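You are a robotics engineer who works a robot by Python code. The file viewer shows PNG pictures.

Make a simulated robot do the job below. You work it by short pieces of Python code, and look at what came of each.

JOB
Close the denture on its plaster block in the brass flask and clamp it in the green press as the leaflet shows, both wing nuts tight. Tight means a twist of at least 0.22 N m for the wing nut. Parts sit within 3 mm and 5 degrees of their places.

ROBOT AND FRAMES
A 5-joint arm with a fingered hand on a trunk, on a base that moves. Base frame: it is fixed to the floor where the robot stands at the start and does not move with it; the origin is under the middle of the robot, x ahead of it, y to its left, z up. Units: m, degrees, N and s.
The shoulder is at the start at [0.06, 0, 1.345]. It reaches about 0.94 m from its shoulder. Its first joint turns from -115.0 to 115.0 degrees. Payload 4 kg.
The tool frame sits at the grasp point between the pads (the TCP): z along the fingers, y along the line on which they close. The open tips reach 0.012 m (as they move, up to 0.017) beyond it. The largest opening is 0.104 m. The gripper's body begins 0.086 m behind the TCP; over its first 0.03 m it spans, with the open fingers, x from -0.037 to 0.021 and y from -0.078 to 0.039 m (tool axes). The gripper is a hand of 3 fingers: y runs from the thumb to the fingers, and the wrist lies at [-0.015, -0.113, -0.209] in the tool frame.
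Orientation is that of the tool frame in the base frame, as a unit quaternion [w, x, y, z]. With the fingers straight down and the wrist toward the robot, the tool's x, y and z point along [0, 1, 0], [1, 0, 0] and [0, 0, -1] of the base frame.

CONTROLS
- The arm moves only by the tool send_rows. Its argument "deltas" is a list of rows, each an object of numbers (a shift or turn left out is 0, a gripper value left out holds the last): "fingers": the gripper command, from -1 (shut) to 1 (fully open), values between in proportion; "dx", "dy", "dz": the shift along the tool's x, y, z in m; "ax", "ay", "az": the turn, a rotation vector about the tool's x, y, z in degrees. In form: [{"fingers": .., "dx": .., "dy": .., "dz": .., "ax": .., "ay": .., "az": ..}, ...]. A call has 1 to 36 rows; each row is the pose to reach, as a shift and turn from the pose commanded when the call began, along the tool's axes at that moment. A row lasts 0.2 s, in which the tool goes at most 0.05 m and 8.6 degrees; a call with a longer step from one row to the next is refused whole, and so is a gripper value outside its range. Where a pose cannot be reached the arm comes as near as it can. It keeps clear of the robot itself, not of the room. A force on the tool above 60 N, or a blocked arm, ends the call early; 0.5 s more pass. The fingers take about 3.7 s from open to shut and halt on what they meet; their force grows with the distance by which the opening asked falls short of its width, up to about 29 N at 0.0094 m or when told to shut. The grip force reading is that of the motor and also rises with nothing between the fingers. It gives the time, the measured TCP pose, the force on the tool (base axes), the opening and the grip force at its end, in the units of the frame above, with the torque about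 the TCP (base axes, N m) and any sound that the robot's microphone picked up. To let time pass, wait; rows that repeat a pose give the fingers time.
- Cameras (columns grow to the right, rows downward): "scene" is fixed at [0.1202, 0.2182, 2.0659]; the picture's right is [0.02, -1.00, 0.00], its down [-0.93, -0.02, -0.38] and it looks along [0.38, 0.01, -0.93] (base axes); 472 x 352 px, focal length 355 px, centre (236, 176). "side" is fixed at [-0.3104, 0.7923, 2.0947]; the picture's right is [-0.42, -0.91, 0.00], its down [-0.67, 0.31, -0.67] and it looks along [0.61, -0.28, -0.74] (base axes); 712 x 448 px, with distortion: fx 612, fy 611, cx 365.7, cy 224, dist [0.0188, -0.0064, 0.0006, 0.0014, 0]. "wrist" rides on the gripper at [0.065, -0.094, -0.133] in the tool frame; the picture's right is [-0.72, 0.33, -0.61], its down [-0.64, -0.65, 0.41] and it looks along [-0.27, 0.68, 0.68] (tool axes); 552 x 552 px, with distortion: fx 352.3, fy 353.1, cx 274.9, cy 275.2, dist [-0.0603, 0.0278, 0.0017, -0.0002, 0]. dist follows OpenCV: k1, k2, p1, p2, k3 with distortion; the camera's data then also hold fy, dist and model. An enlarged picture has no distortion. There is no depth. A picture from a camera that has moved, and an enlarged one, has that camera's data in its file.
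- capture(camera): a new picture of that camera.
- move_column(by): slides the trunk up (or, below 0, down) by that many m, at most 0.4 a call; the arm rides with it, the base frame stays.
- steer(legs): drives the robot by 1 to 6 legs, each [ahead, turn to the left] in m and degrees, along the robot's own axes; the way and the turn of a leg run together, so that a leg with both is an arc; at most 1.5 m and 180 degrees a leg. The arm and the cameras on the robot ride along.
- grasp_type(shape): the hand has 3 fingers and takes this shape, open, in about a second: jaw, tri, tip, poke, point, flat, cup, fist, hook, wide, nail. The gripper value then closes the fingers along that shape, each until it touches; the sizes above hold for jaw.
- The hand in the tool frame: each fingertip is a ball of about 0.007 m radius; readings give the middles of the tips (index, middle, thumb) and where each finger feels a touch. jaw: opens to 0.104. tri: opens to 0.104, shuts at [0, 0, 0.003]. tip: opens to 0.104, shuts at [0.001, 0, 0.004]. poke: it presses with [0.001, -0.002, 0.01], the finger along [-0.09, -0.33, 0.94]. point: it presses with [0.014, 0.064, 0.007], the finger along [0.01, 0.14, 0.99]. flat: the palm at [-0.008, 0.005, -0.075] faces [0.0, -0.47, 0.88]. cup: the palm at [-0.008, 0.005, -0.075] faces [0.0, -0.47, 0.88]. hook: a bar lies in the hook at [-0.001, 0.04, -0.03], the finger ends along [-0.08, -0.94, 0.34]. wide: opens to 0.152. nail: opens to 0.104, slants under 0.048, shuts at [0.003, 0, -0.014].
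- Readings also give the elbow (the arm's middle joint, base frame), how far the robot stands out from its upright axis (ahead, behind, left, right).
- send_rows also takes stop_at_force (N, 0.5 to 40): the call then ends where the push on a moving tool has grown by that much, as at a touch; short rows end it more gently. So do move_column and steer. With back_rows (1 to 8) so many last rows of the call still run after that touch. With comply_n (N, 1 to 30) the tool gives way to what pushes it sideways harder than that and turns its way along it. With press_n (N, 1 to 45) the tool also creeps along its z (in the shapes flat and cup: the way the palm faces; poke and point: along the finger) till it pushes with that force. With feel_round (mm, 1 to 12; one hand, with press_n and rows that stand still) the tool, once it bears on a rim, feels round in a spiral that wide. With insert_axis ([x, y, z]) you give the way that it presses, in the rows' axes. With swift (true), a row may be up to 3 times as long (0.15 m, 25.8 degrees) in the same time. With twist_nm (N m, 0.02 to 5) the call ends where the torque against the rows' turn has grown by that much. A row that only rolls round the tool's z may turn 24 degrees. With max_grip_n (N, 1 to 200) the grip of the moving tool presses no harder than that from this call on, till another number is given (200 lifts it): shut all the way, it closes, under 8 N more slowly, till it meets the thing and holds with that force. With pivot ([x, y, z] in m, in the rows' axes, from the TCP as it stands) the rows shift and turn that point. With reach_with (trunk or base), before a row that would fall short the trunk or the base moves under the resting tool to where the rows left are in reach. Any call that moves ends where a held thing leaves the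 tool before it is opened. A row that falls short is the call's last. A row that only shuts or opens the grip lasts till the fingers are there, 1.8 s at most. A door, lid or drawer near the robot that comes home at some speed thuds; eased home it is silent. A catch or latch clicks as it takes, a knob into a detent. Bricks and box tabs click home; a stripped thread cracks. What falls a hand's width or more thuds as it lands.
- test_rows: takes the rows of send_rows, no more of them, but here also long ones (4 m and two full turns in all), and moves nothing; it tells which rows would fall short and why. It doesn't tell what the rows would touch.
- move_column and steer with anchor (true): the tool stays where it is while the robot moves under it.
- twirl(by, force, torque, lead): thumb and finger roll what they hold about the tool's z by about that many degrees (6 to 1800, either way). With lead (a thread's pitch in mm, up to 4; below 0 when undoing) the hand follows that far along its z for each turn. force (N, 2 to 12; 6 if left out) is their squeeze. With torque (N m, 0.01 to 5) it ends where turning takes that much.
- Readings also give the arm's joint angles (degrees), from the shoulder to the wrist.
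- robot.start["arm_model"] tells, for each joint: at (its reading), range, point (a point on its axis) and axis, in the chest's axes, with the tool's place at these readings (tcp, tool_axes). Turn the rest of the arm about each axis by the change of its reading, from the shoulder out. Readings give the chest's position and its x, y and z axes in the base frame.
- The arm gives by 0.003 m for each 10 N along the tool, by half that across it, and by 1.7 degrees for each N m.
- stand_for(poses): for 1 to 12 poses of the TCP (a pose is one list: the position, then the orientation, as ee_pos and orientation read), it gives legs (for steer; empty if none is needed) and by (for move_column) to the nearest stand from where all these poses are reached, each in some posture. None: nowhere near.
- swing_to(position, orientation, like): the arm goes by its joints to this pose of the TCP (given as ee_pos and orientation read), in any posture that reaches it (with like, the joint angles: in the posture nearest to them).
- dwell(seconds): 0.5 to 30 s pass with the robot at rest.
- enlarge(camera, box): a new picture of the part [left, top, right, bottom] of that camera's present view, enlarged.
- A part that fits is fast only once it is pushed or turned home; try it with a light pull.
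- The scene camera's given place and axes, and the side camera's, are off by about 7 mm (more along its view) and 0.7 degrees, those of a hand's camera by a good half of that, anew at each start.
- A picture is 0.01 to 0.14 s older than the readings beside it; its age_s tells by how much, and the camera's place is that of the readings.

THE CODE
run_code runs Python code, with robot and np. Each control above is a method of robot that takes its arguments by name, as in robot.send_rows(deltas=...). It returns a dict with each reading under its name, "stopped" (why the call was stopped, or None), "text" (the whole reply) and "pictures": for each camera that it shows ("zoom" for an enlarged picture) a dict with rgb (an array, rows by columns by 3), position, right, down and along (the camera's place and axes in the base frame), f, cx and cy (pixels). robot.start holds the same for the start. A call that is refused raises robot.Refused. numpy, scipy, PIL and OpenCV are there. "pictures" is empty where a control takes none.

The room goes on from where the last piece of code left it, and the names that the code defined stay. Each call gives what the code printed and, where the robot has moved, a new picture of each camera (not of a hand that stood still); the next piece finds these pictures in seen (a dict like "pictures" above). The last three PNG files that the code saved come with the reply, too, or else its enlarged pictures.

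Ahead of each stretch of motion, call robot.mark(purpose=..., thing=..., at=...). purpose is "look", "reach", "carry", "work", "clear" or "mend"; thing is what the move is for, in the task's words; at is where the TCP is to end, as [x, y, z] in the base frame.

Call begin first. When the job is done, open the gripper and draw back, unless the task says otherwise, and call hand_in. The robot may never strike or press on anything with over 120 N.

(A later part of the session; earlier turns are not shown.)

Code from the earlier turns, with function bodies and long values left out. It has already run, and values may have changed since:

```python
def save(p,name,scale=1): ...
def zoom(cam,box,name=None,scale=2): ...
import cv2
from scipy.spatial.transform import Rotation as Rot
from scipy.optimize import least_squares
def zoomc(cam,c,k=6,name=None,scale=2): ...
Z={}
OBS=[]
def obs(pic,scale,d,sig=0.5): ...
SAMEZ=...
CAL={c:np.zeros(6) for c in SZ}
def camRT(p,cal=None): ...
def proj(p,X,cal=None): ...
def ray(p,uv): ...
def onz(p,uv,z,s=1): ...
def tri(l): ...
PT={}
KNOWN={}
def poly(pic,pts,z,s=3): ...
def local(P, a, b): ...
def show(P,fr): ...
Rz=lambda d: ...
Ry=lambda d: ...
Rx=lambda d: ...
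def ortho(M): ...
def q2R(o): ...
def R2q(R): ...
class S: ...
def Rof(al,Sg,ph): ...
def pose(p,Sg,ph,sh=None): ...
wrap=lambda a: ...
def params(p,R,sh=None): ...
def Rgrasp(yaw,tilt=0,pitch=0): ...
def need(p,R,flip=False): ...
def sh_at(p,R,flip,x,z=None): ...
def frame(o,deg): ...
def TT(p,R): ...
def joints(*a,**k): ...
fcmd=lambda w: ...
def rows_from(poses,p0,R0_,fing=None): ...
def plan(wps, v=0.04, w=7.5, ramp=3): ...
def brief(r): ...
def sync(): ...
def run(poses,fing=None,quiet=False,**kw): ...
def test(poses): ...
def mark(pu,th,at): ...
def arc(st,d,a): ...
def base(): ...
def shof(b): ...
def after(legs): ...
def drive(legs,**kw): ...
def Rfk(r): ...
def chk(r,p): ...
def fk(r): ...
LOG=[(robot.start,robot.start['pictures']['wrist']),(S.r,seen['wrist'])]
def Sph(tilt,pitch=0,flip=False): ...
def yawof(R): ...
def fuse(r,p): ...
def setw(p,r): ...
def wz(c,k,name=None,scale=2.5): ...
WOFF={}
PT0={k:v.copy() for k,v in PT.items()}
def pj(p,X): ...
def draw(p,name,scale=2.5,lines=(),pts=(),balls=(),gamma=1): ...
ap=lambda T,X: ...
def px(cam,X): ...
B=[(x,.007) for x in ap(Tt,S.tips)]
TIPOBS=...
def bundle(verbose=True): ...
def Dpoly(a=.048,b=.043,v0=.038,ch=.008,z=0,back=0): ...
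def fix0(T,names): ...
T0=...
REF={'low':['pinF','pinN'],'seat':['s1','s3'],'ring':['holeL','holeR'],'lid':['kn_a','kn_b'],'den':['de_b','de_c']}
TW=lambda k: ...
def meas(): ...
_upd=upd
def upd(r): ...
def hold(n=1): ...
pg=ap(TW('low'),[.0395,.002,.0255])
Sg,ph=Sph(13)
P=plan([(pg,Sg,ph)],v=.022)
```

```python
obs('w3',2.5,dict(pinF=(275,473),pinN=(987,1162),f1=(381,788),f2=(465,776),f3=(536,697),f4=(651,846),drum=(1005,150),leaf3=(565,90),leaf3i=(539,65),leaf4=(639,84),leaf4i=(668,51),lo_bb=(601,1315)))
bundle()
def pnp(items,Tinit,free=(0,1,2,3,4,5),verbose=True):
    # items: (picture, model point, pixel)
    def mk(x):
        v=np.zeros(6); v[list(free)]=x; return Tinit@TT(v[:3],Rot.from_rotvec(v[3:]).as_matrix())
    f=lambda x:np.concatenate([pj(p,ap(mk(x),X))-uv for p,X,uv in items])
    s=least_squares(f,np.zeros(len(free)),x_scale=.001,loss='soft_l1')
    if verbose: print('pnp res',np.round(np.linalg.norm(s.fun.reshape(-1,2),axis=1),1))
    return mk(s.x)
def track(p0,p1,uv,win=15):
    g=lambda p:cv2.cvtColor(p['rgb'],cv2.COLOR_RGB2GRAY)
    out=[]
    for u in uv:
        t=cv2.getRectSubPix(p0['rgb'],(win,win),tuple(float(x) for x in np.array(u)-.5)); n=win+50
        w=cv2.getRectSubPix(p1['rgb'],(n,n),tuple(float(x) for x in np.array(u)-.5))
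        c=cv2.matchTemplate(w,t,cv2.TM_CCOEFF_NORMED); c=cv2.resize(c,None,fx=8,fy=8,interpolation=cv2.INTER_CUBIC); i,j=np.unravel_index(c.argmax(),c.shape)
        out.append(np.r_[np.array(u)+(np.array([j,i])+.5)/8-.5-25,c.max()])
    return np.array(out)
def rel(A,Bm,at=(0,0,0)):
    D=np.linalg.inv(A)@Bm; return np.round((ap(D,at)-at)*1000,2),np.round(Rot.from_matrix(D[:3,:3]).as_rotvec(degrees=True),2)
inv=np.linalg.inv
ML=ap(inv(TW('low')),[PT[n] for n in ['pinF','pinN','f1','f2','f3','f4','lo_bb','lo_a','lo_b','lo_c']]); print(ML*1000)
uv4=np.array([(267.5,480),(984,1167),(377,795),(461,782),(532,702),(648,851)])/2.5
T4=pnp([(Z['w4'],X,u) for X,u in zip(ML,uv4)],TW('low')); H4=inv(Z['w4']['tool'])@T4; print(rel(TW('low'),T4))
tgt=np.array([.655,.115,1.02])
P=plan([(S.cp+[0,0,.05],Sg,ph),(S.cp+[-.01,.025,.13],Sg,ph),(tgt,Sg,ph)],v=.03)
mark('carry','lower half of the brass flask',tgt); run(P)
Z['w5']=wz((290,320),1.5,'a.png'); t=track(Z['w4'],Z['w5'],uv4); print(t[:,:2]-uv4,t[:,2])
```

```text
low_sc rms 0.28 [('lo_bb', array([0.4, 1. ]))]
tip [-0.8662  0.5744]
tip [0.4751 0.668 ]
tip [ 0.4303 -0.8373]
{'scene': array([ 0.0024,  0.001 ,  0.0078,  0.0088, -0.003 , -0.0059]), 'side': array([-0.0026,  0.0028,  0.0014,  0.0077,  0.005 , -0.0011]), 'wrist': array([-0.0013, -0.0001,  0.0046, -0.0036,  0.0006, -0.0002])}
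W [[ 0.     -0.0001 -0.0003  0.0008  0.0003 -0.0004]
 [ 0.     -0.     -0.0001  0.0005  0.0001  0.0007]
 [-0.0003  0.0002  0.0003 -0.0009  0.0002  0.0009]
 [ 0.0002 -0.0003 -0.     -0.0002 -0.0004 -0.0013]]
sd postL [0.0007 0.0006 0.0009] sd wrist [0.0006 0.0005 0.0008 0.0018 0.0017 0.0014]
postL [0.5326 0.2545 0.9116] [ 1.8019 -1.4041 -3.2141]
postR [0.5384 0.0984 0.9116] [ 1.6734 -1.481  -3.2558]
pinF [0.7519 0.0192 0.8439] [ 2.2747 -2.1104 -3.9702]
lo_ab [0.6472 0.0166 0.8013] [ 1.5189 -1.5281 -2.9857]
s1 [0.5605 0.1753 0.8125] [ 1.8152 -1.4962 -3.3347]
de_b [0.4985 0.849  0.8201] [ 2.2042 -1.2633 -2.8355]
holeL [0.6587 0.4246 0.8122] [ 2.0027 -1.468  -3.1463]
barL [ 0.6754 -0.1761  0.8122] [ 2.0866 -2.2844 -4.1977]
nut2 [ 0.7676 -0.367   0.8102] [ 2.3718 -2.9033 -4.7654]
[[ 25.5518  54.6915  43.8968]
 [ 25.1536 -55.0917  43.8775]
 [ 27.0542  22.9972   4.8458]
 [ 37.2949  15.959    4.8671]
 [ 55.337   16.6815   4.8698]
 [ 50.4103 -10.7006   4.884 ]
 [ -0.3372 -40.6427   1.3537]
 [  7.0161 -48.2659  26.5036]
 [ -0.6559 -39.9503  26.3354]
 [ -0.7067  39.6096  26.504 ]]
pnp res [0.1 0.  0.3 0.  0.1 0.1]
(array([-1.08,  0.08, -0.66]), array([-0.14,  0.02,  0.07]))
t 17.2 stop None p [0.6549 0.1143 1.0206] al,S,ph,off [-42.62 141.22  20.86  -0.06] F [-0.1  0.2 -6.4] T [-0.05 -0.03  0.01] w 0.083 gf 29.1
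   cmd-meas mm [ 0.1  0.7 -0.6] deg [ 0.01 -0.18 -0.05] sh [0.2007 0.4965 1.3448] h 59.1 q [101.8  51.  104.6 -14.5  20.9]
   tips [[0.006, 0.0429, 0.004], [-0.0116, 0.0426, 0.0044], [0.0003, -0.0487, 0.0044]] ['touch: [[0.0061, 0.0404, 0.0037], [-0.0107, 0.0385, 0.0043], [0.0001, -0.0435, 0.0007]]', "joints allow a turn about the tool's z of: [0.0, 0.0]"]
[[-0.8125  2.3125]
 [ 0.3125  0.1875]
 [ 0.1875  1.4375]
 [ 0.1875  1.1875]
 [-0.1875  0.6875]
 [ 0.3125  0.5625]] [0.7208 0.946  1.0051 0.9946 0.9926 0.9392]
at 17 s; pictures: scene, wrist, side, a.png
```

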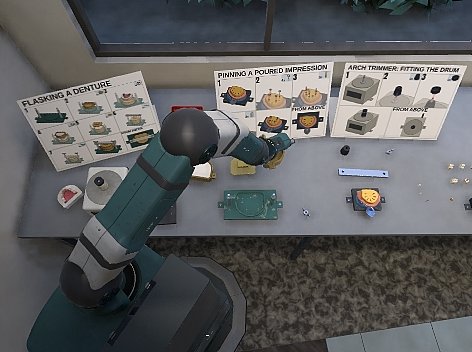

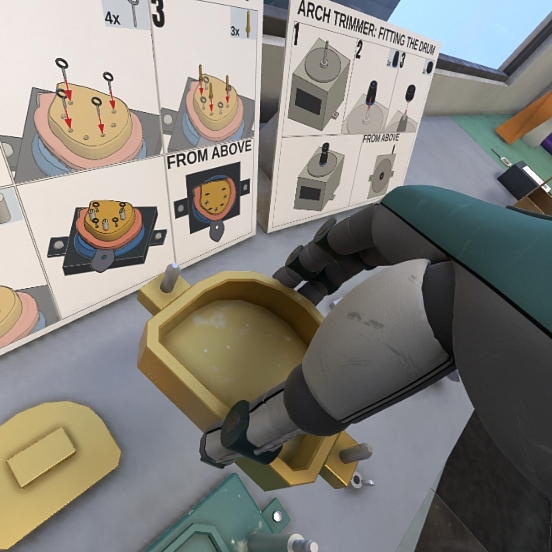

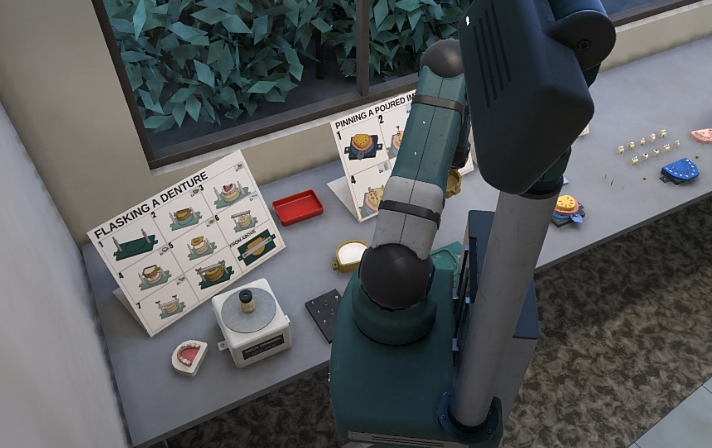

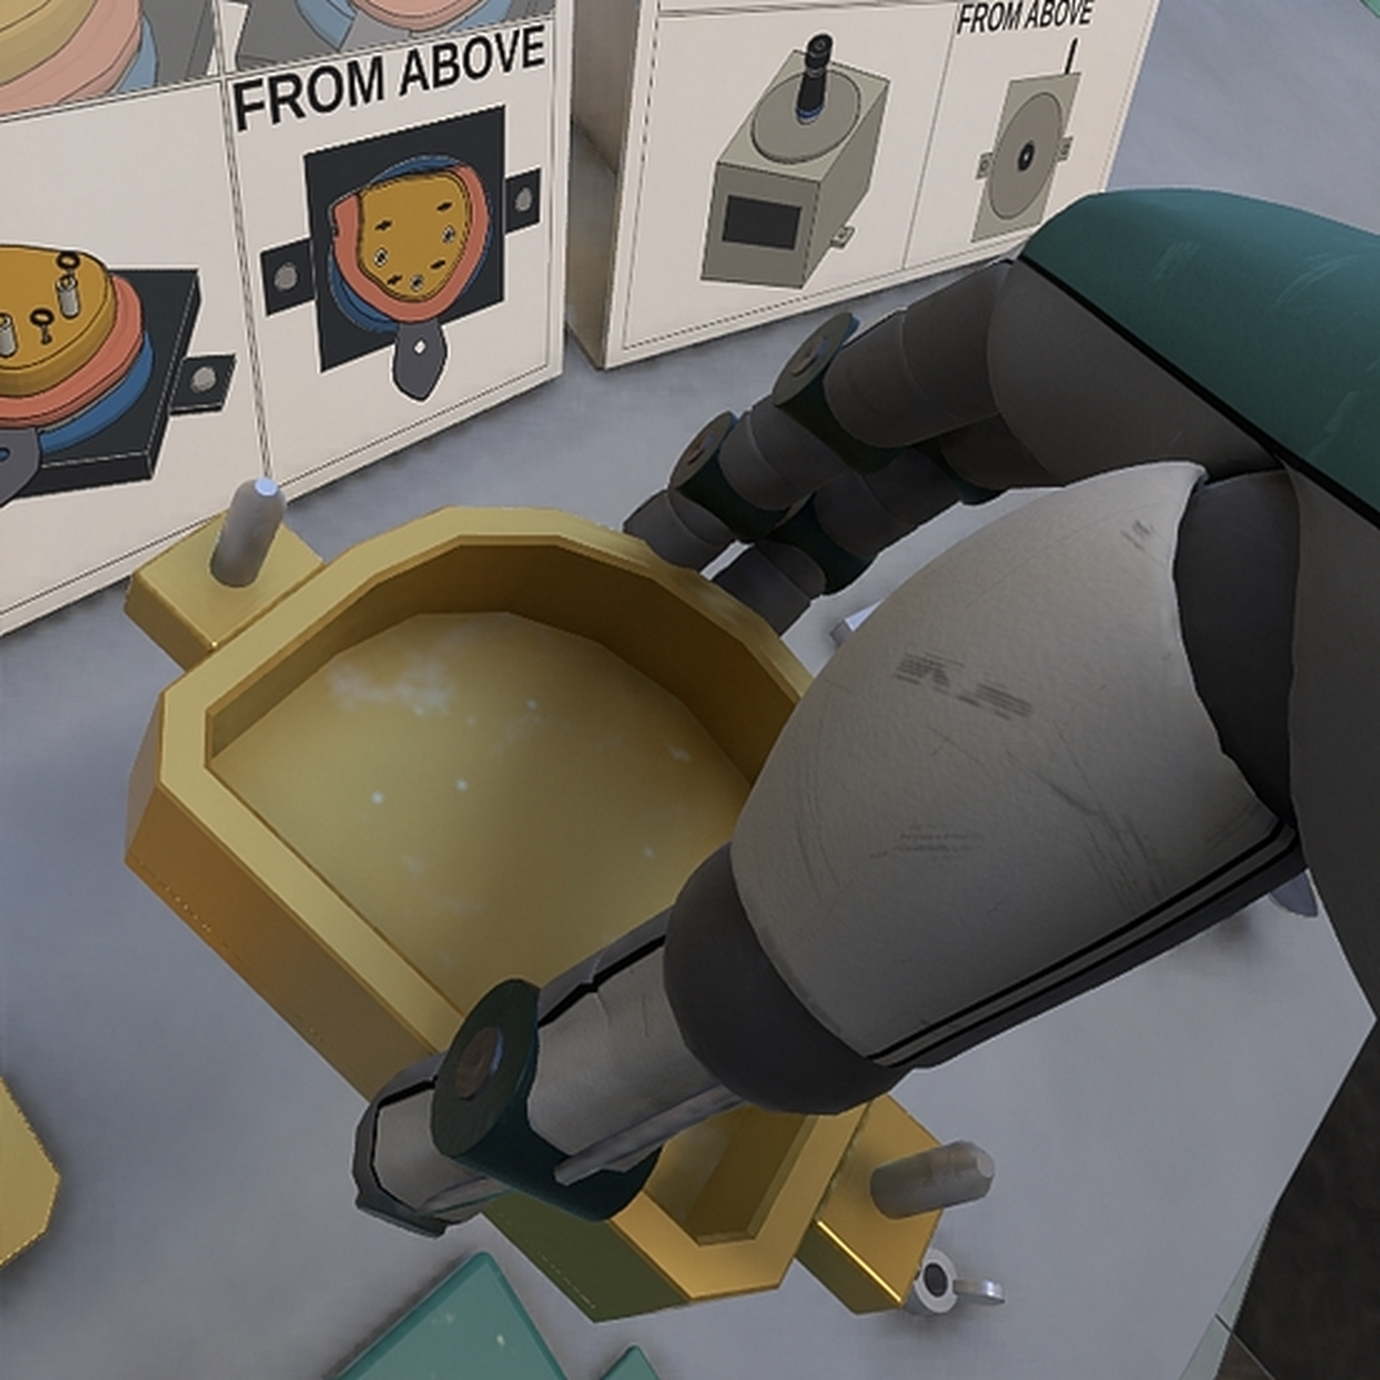

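```python
ML=ML-[.0,-.0002,.0009]
uv5=t[:,:2]; T5=pnp([(Z['w5'],X,u) for X,u in zip(ML,uv5)],Z['w5']['tool']@H4); H=inv(Z['w5']['tool'])@T5; print(rel(H4,H))
def standfor(A,flip,x,h):
    sh=sh_at(A[:3,3],A[:3,:3],flip,x); return np.array([sh[0]-.06*np.cos(np.radians(h)),sh[1]-.06*np.sin(np.radians(h)),h])
def biarc(bt,n=2):
    b=base(); d=np.linalg.norm(bt[:2]-b[:2])*np.sign((bt[:2]-b[:2])@[np.cos(np.radians(b[2])),np.sin(np.radians(b[2]))])
    s=least_squares(lambda x:(arc(arc(b,x[0],x[1]),x[0],x[2])-bt)*[1,1,.01],[d/2,0,0]); return [[s.x[0],s.x[1]],[s.x[0],s.x[2]]]
def trace(legs):
    b=base()
    for l in legs:
        for k in range(3):
            b=arc(b,l[0]/3,l[1]/3); print('  base',b,'tcp',Rz(b[2]-S.h)@(S.p-S.c)+[b[0],b[1],S.c[2]])
A=TW('seat')@inv(H); print(A[:3,3],need(A[:3,3],A[:3,:3],True))
bt=standfor(A,True,.11,86); print(bt,joints(A[:3,3],A[:3,:3],shof(bt)-[0,0,.1],86))
legs=biarc(bt); print(legs); trace(legs)
print('posts in tool frame',ap(inv(A),[PT['postL'],PT['postR']]))
```

```text
pnp res [0.1 0.1 0.3 0.1 0.3 0.1]
(array([ 0.06, -0.71,  0.4 ]), array([-0.15, -0.2 ,  0.32]))
[0.5344 0.1746 0.8378] (array([0.6242, 0.2675, 1.0383]), np.float64(33.838080941379246))
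[ 0.1058 -0.1371 86.    ] [  52.1619   80.9498   53.8154   84.0226 -158.1571    0.6526]
[[np.float64(-0.2973801745423566), np.float64(35.635730838889835)], [np.float64(-0.2973801745423566), np.float64(-8.767282136750062)]]
  base [ 0.1282  0.3553 71.0101] tcp [0.6709 0.1315 1.0206]
  base [ 0.1058  0.2589 82.8887] tcp [0.683  0.1516 1.0206]
  base [ 0.1038  0.1599 94.7673] tcp [0.6907 0.1738 1.0206]
  base [ 0.1095  0.061  91.8449] tcp [0.6963 0.0449 1.0206]
  base [ 0.1102 -0.0381 88.9224] tcp [ 0.6954 -0.0841  1.0206]
  base [ 0.1058 -0.1371 86.    ] tcp [ 0.6879 -0.2129  1.0206]
posts in tool frame [[-0.0578 -0.0214 -0.0896]
 [ 0.0893  0.0176 -0.0545]]
at 17 s; pictures: none, as the robot has not moved
```

```python
mark('carry','lower half of the brass flask',after(legs)[1]); drive(legs)
print(params(A[:3,3],A[:3,:3]),joints(A[:3,3],A[:3,:3]))
Z['w6']=wz((290,320),1.5); t=track(Z['w5'],Z['w6'],uv5); print(t[:,:2]-uv5,t[:,2])
```

```text
t 21.5 stop None p [ 0.6898 -0.2059  1.0201] al,S,ph,off [-15.46 141.26  20.86   0.  ] F [ 0.3  0.1 -6.7] T [-0.02 -0.06  0.02] w 0.0828 gf 28.6
   cmd-meas mm [-0.2  0.6 -0.6] deg [ 0.09 -0.15 -0.05] sh [ 0.1109 -0.0735  1.3444] h 86.4 q [101.8  51.  104.7 -14.5  20.8]
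   tips [[0.006, 0.0429, 0.004], [-0.0116, 0.0426, 0.0044], [0.0006, -0.0477, 0.0035]] ['touch: [[0.0059, 0.0395, 0.0042], [-0.0112, 0.0384, 0.0038], [-0.0004, -0.0443, 0.0001]]']
   base [ 0.1071 -0.1334 86.3708] planned [ 0.1058 -0.1371 86.    ]
(np.float64(33.59407869155677), np.float64(218.7876092257537), np.float64(-158.34724686734995), np.float64(-0.15285217356281622)) [  52.7767  100.3178   31.5369   86.9328 -158.3472    0.6881]
[[ 14.6875 -19.6875]
 [ -2.4375  -3.4375]
 [  0.8125   1.4375]
 [  0.5625   1.0625]
 [  0.3125   0.6875]
 [  0.4375   0.4375]] [0.7823 0.8162 1.004  0.994  0.9797 0.9705]
at 21 s; pictures: scene, wrist, side, 066_zoom.png
```

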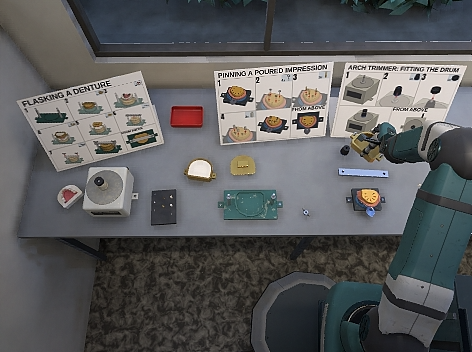

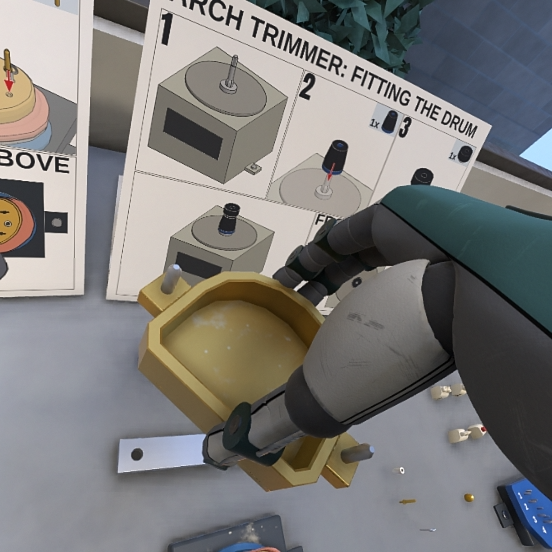

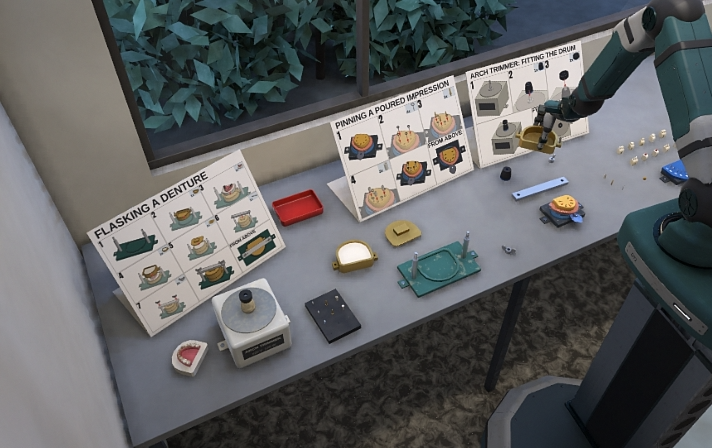

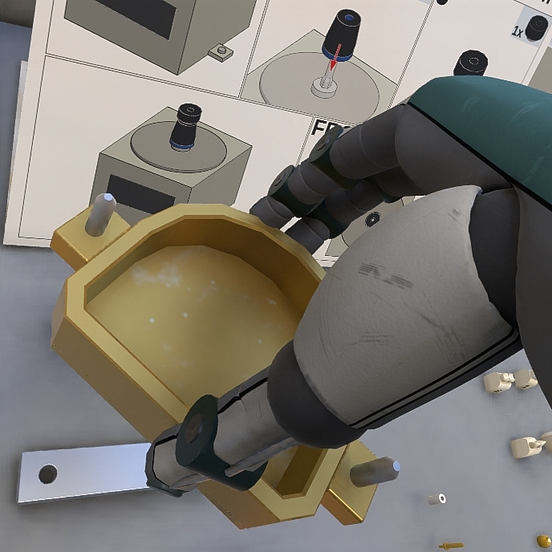

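```python
draw(Z['w6'],'a.png',2.5,lines=[ap(Z['w6']['tool']@H,Dpoly(z=.026)),ap(Z['w6']['tool']@H,Dpoly())],pts=ap(Z['w6']['tool']@H,ML[:6]))
p=zoomc('side',px('side',S.p),6); draw(p,'b.png',2,lines=[ap(Z['w6']['tool']@H,Dpoly(z=.026))],balls=[(x,.007) for x in ap(Z['w6']['tool'],S.tips)],gamma=.7)
```

```text
at 21 s; pictures: a.png, b.png
```

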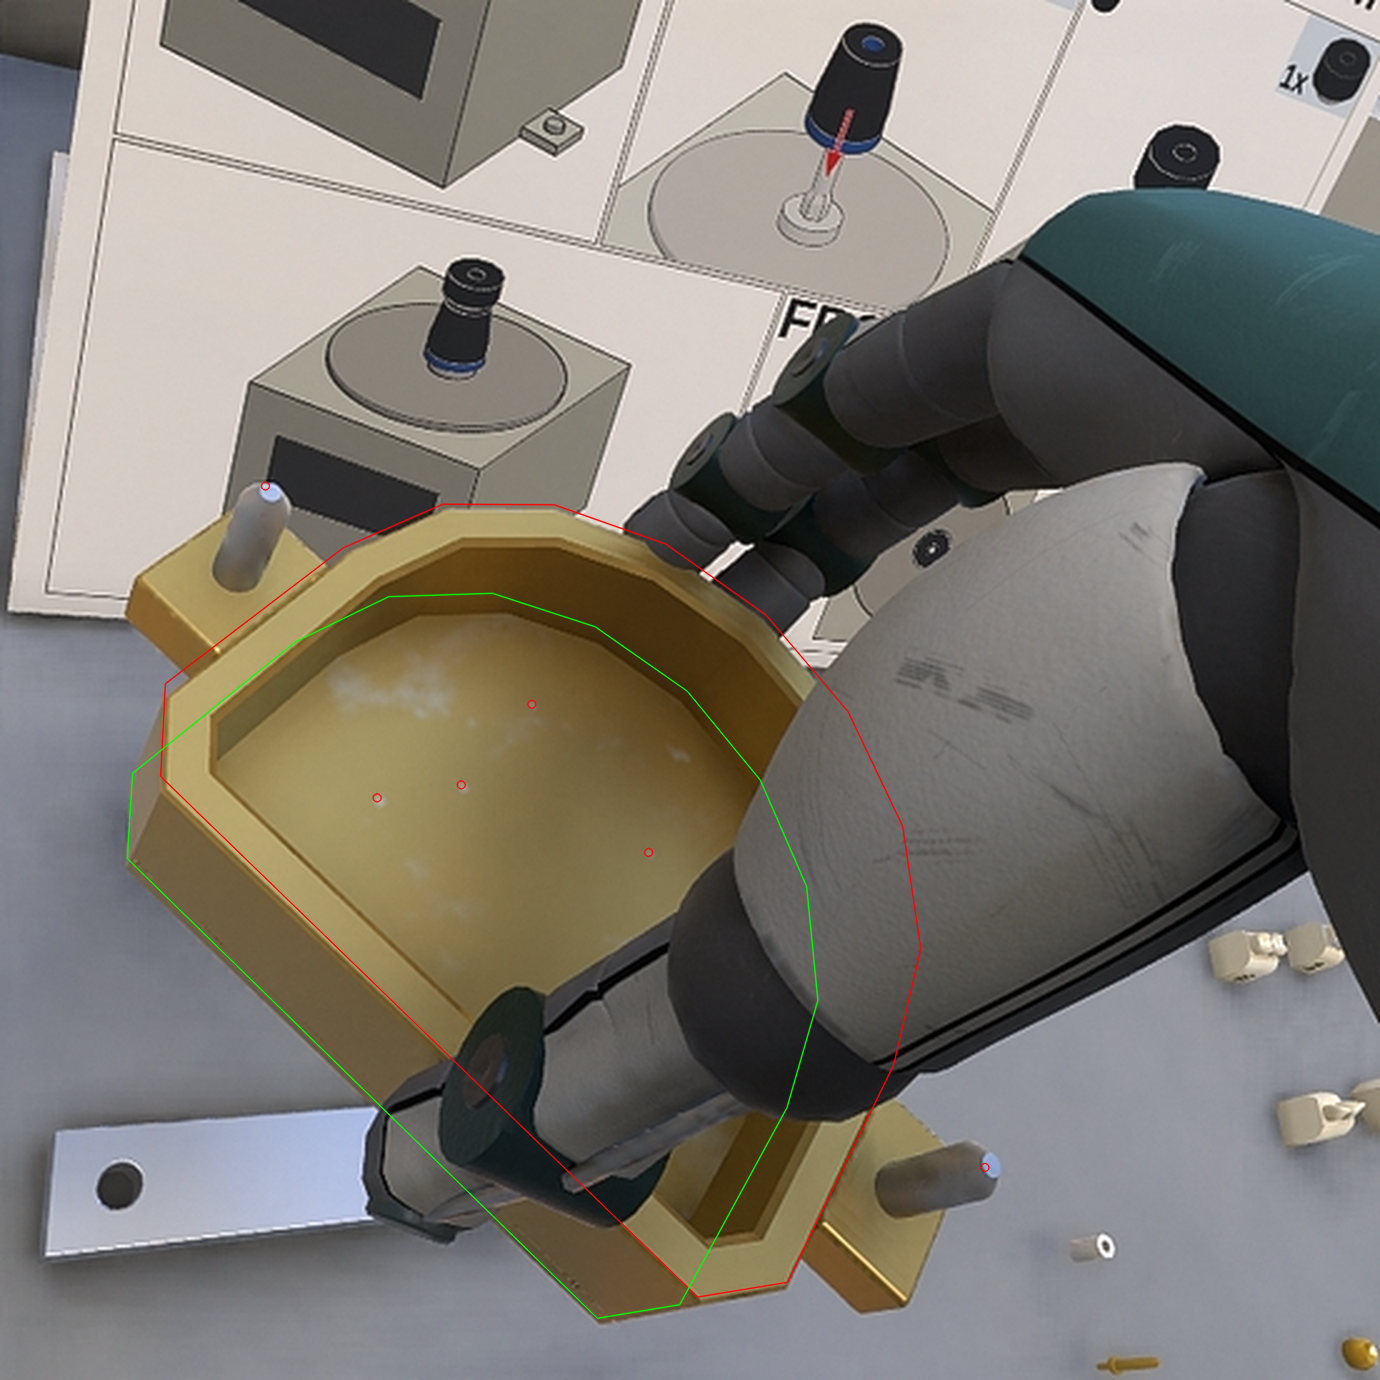

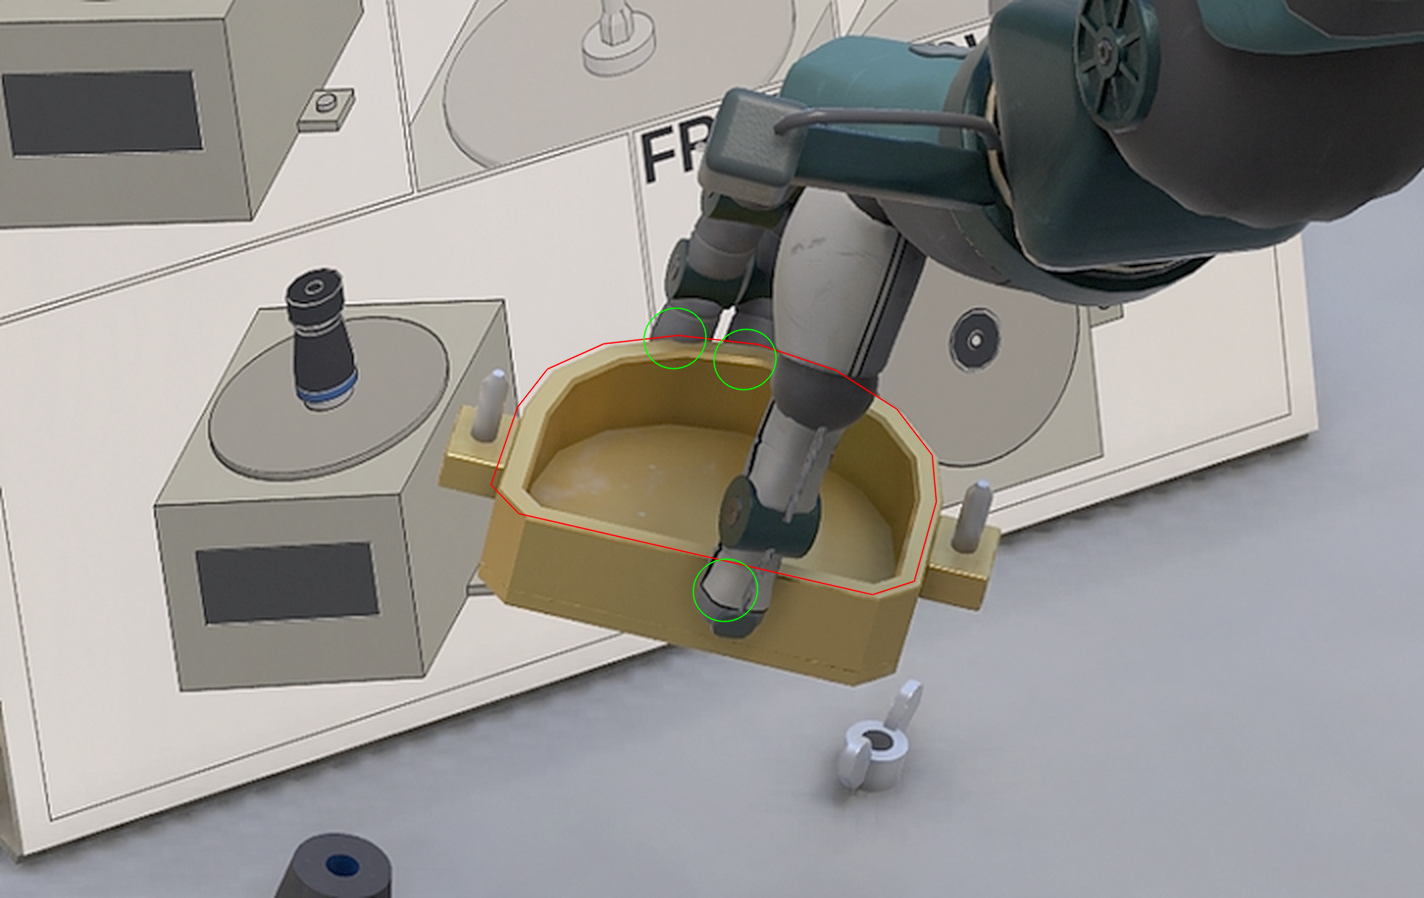

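```python
_,S2,ph2,_=params(A[:3,3],A[:3,:3]); hov=np.r_[A[:2,3],.985]
P=plan([(hov,S2,ph2)],v=.03,w=7.5,ramp=4); test(P)
mark('carry','lower half of the brass flask',A[:3,3]); run(P)
Z['w7']=wz((240,340),1.25); T=Z['w7']['tool']@H
draw(Z['w7'],'a.png',2.5,lines=[ap(T,Dpoly(z=.026))],pts=list(ap(T,ML[:6]))+[PT[n] for n in ['postL','postR','boltR','boltL']+['s%d'%i for i in range(1,15)]])
Z['s7']=zoomc('side',px('side',S.p-[0,0,.05]),5); draw(Z['s7'],'b.png',2,lines=[ap(T,Dpoly(z=.026))],pts=ap(T,ML[:2]))
print({n:np.round(pj(Z['w7'],PT[n])*2.5) for n in ['postL','postR','boltR','boltL']+['s%d'%i for i in range(1,15)]})
```

```text
35 rows; joints min [  52.8501   49.889    60.7486  -13.8569 -158.3472    0.4833] max [101.4512  73.4029 104.6644  84.6361  19.5139   0.6365]
would fall short: row 27, 28, 29, 30, 31, 32, 33, 34, 35 (row 27: the arm can't take that pose from this posture; short by 0.014 m and 351.0 degrees; another posture of the arm reaches the last pose; with reach_with the robot looks for a place from which the rows are in reach)
fingertips at the last pose, as now bent (base frame): [[0.495, 0.154, 0.983], [0.49, 0.17, 0.979], [0.58, 0.185, 0.981]]
t 29.0 stop None p [0.534  0.1737 0.9855] al,S,ph,off [  33.43  219.36 -158.23    0.03] F [ 0.4  1.5 -6.1] T [-0.02  0.04  0.03] w 0.0815 gf 29.4
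   cmd-meas mm [ 0.4  0.8 -0.5] deg [ 0.36 -0.44  0.2 ] sh [ 0.1107 -0.0734  1.3444] h 86.4 q [  52.9   73.7   60.2   85.4 -158.2]
   tips [[0.006, 0.0429, 0.004], [-0.0111, 0.042, 0.0033], [-0.0008, -0.0489, 0.0038]] ['touch: [[0.0054, 0.0387, 0.004], [-0.0104, 0.0374, 0.0042], [-0.002, -0.0439, -0.0002]]', "joints allow a turn about the tool's z of: [0.0, 0.0]"]
{'postL': array([ 923., 1157.]), 'postR': array([369., 631.]), 'boltR': array([235., 725.]), 'boltL': array([ 812., 1283.]), 's1': array([ 449., 1068.]), 's2': array([ 546., 1131.]), 's3': array([550., 973.]), 's4': array([526., 933.]), 's5': array([609., 968.]), 's6': array([579., 879.]), 's7': array([ 621., 1350.]), 's8': array([ 847., 1100.]), 's9': array([ 704., 1139.]), 's10': array([396., 701.]), 's11': array([446., 925.]), 's12': array([399., 949.]), 's13': array([ 772., 1004.]), 's14': array([525., 740.])}
at 29 s; pictures: scene, wrist, side, a.png, b.png
```

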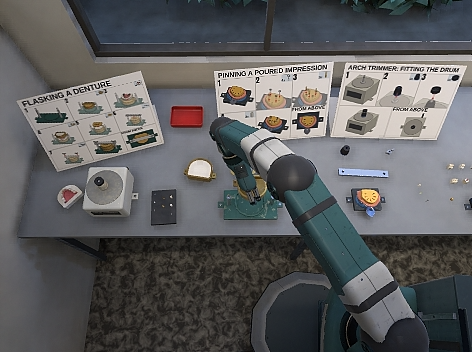

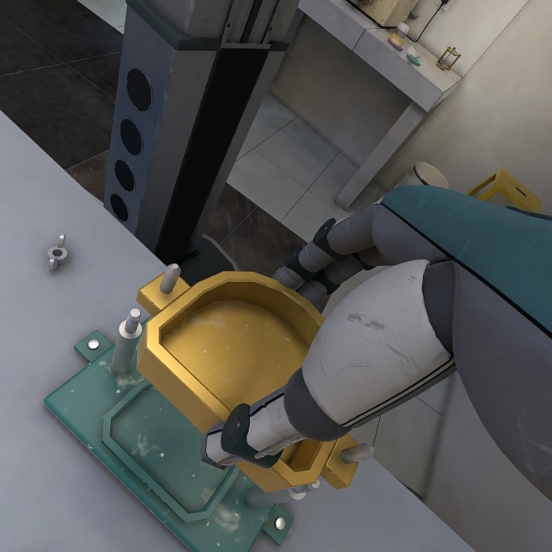

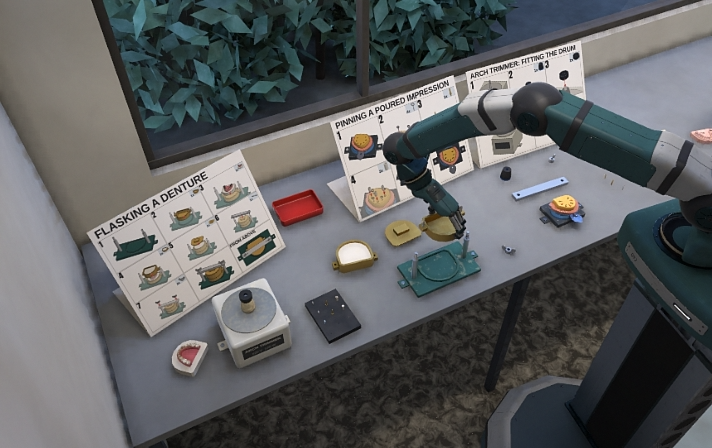

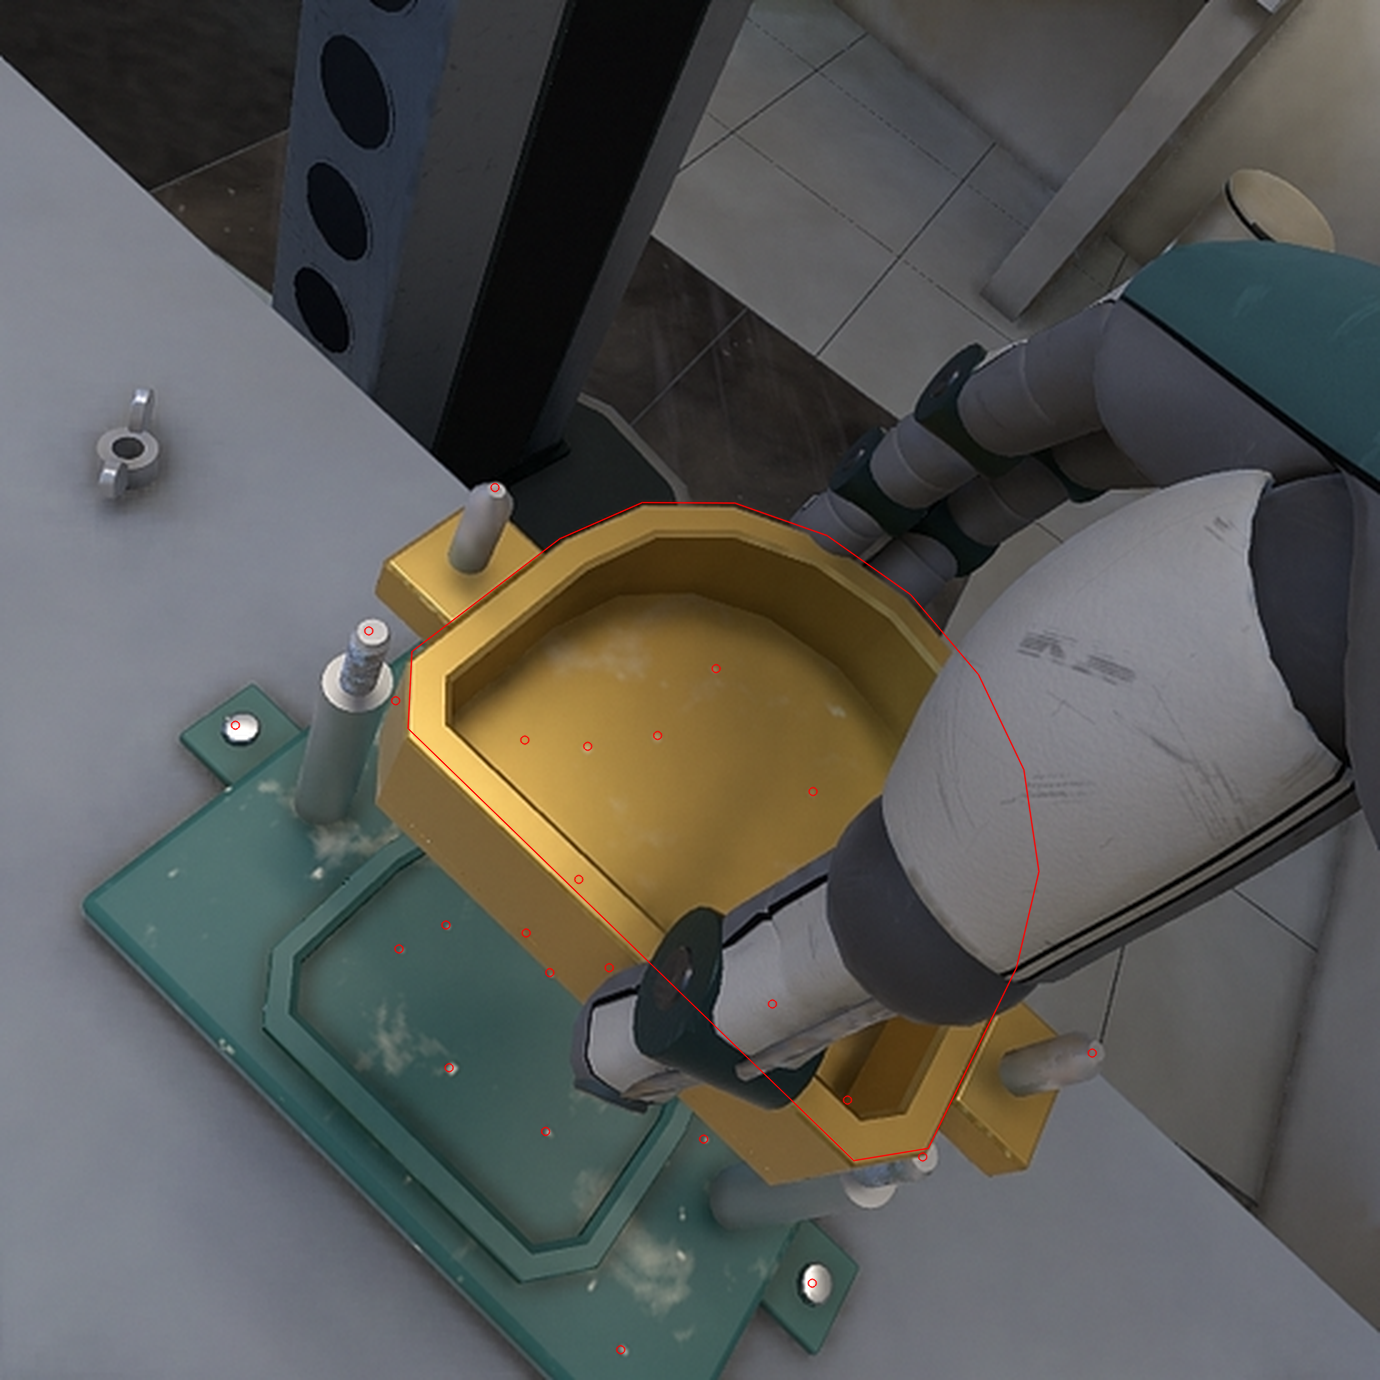

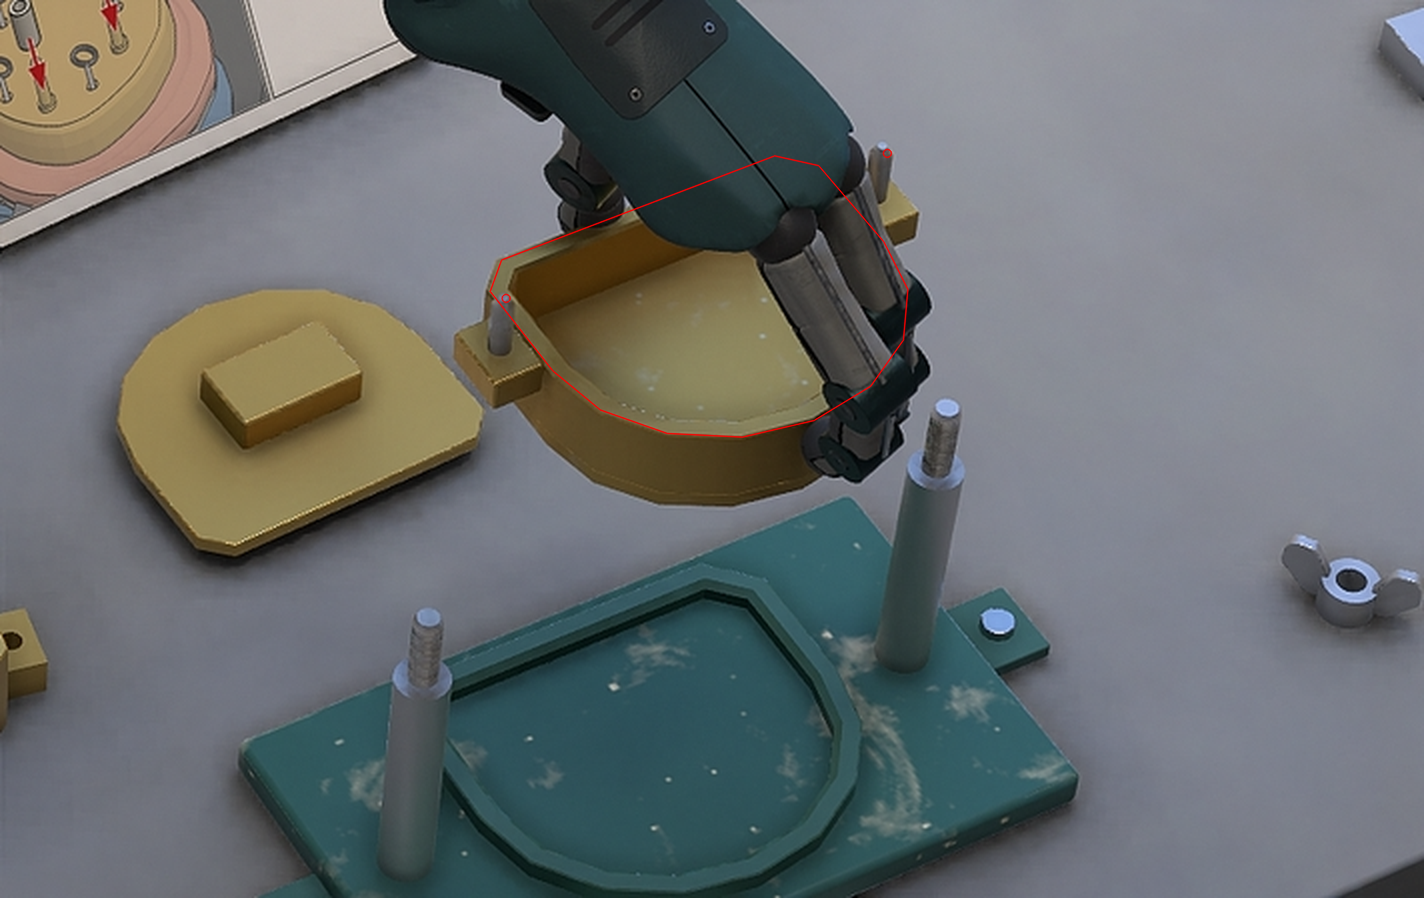

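```python
def rows_from(poses,p0,R0_,fing=None):
    out=[]; prev=np.zeros(3)
    for i,(p,R) in enumerate(poses):
        d=R0_.T@(p-p0); a=Rot.from_matrix(R0_.T@R).as_rotvec(degrees=True); n=np.linalg.norm(a)
        if n>90:
            b=a*(n-360)/n
            if np.linalg.norm(b-prev)<np.linalg.norm(a-prev): a=b
        prev=a
        row=dict(zip(['dx','dy','dz','ax','ay','az'],[float(v) for v in np.r_[d,a]]))
        if fing is not None and fing[i] is not None: row['fingers']=float(fing[i])
        out.append(row)
    return out
obs('w7',2.5,dict(postR=(372.5,632),boltR=(240.5,727),boltL=(817,1283.5),s1=(452,1069),s2=(548.5,1132),s7=(624,1351),s9=(707,1140),nut1=(127.5,447.5)))
obs('s7',2,dict(nut1=(1351,579.5)))
bundle()
it=[(Z['w7'],ML[0],np.array([496,491])/2.5),(Z['w7'],ML[1],np.array([1095,1053])/2.5),(Z['w7'],ML[2],np.array([588.5,749])/2.5),(Z['w7'],ML[3],np.array([658,738])/2.5),
    (Z['s7'],ML[0],np.array([882,146])/2),(Z['s7'],ML[1],np.array([505,295])/2),(Z['w7'],[0,-.04,0],np.array([771,1185])/2.5)]
T=pnp(it,T); H=inv(Z['w7']['tool'])@T; print(rel(TW('seat'),T,(.04,0,0)))
def column(by):
    r=upd(robot.move_column(by=by)); S.cp=S.cp+[0,0,by]; brief(r); return r
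```

```text
low_sc rms 0.28 [('lo_bb', array([0.3, 1. ]))]
tip [-0.7778  0.5816]
tip [0.5504 0.641 ]
tip [ 0.5526 -1.0703]
{'scene': array([ 0.0029,  0.0024,  0.0077,  0.0098, -0.0037, -0.0062]), 'side': array([-0.0014,  0.0041,  0.001 ,  0.0083,  0.0042, -0.0011]), 'wrist': array([-0.0012,  0.0001,  0.0042, -0.0026, -0.0002,  0.0005])}
W [[ 0.     -0.     -0.0002  0.0006  0.0006 -0.0004]
 [ 0.     -0.0001 -0.      0.0005  0.0001  0.0006]
 [-0.0003  0.0003  0.0003 -0.0012  0.0002  0.0007]
 [ 0.0002 -0.0002 -0.0001 -0.0004 -0.0004 -0.0015]
 [-0.     -0.0001 -0.0001  0.0006 -0.0006  0.0004]]
sd postL [0.0005 0.0004 0.0008] sd wrist [0.0005 0.0005 0.0006 0.0016 0.0016 0.0013]
postL [0.5323 0.2547 0.9116] [ 1.545  -1.2046 -3.2005]
postR [0.5382 0.0986 0.9116] [ 1.4916 -1.2885 -3.2519]
pinF [0.7518 0.0196 0.8441] [ 2.1585 -1.7487 -3.7968]
lo_ab [0.6471 0.0169 0.8014] [ 1.4262 -1.1743 -2.8471]
s1 [0.5604 0.1755 0.8125] [ 1.7548 -1.2872 -3.393 ]
de_b [0.498  0.8492 0.8202] [ 1.7129 -1.035  -2.692 ]
holeL [0.6585 0.4249 0.8123] [ 1.7475 -1.1611 -2.983 ]
barL [ 0.6753 -0.1756  0.8124] [ 2.0027 -1.8116 -3.9668]
nut2 [ 0.7676 -0.3665  0.8104] [ 2.3488 -2.3101 -4.4806]
pnp res [0.6 1.4 0.6 0.4 1.2 0.6 1. ]
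(array([ -0.51,   1.22, 148.43]), array([ 0.66, -0.17,  0.02]))
at 29 s; pictures: none, as the robot has not moved
```

```python
mark('carry','lower half of the brass flask',A[:3,3]); column(-.12)
Z['w8']=wz((240,340),1.25); T=Z['w8']['tool']@H
PN=['postL','postR','boltR','boltL']+['s%d'%i for i in range(1,15)]
draw(Z['w8'],'a.png',2.5,lines=[ap(T,Dpoly(z=.026))],pts=list(ap(T,ML[:2]))+[PT[n] for n in PN[:4]])
Z['s8']=zoomc('side',px('side',S.p),6); draw(Z['s8'],'b.png',2,lines=[ap(T,Dpoly(z=.026))],pts=ap(T,ML[:2]))
Z['c8']=zoomc('scene',px('scene',S.p),6); draw(Z['c8'],'c.png',3,lines=[ap(T,Dpoly(z=.026))],pts=ap(T,ML[:2]))
print(rel(TW('seat'),T,(.04,0,0)))
```

```text
t 30.9 stop None p [0.5339 0.1731 0.8659] al,S,ph,off [  33.45  219.03 -158.42    0.04] F [-1.  -0.2 -6.1] T [-0.03  0.07  0.01] w 0.0817 gf 29.1
   cmd-meas mm [ 0.4  1.5 -0.9] deg [ 0.06 -0.25  0.04] sh [ 0.1107 -0.0744  1.2236] h 86.4 q [  53.    73.2   61.    84.8 -158.4]
   tips [[0.0052, 0.0437, 0.0048], [-0.0108, 0.0422, 0.0047], [0.0005, -0.0489, 0.0038]] ['touch: [[0.0061, 0.0396, 0.0041], [-0.0111, 0.0371, 0.0052], [-0.0003, -0.044, 0.0002]]']
(array([-0.49,  1.74, 28.78]), array([0.37, 0.04, 0.18]))
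at 31 s; pictures: scene, wrist, side, a.png, b.png, c.png
```

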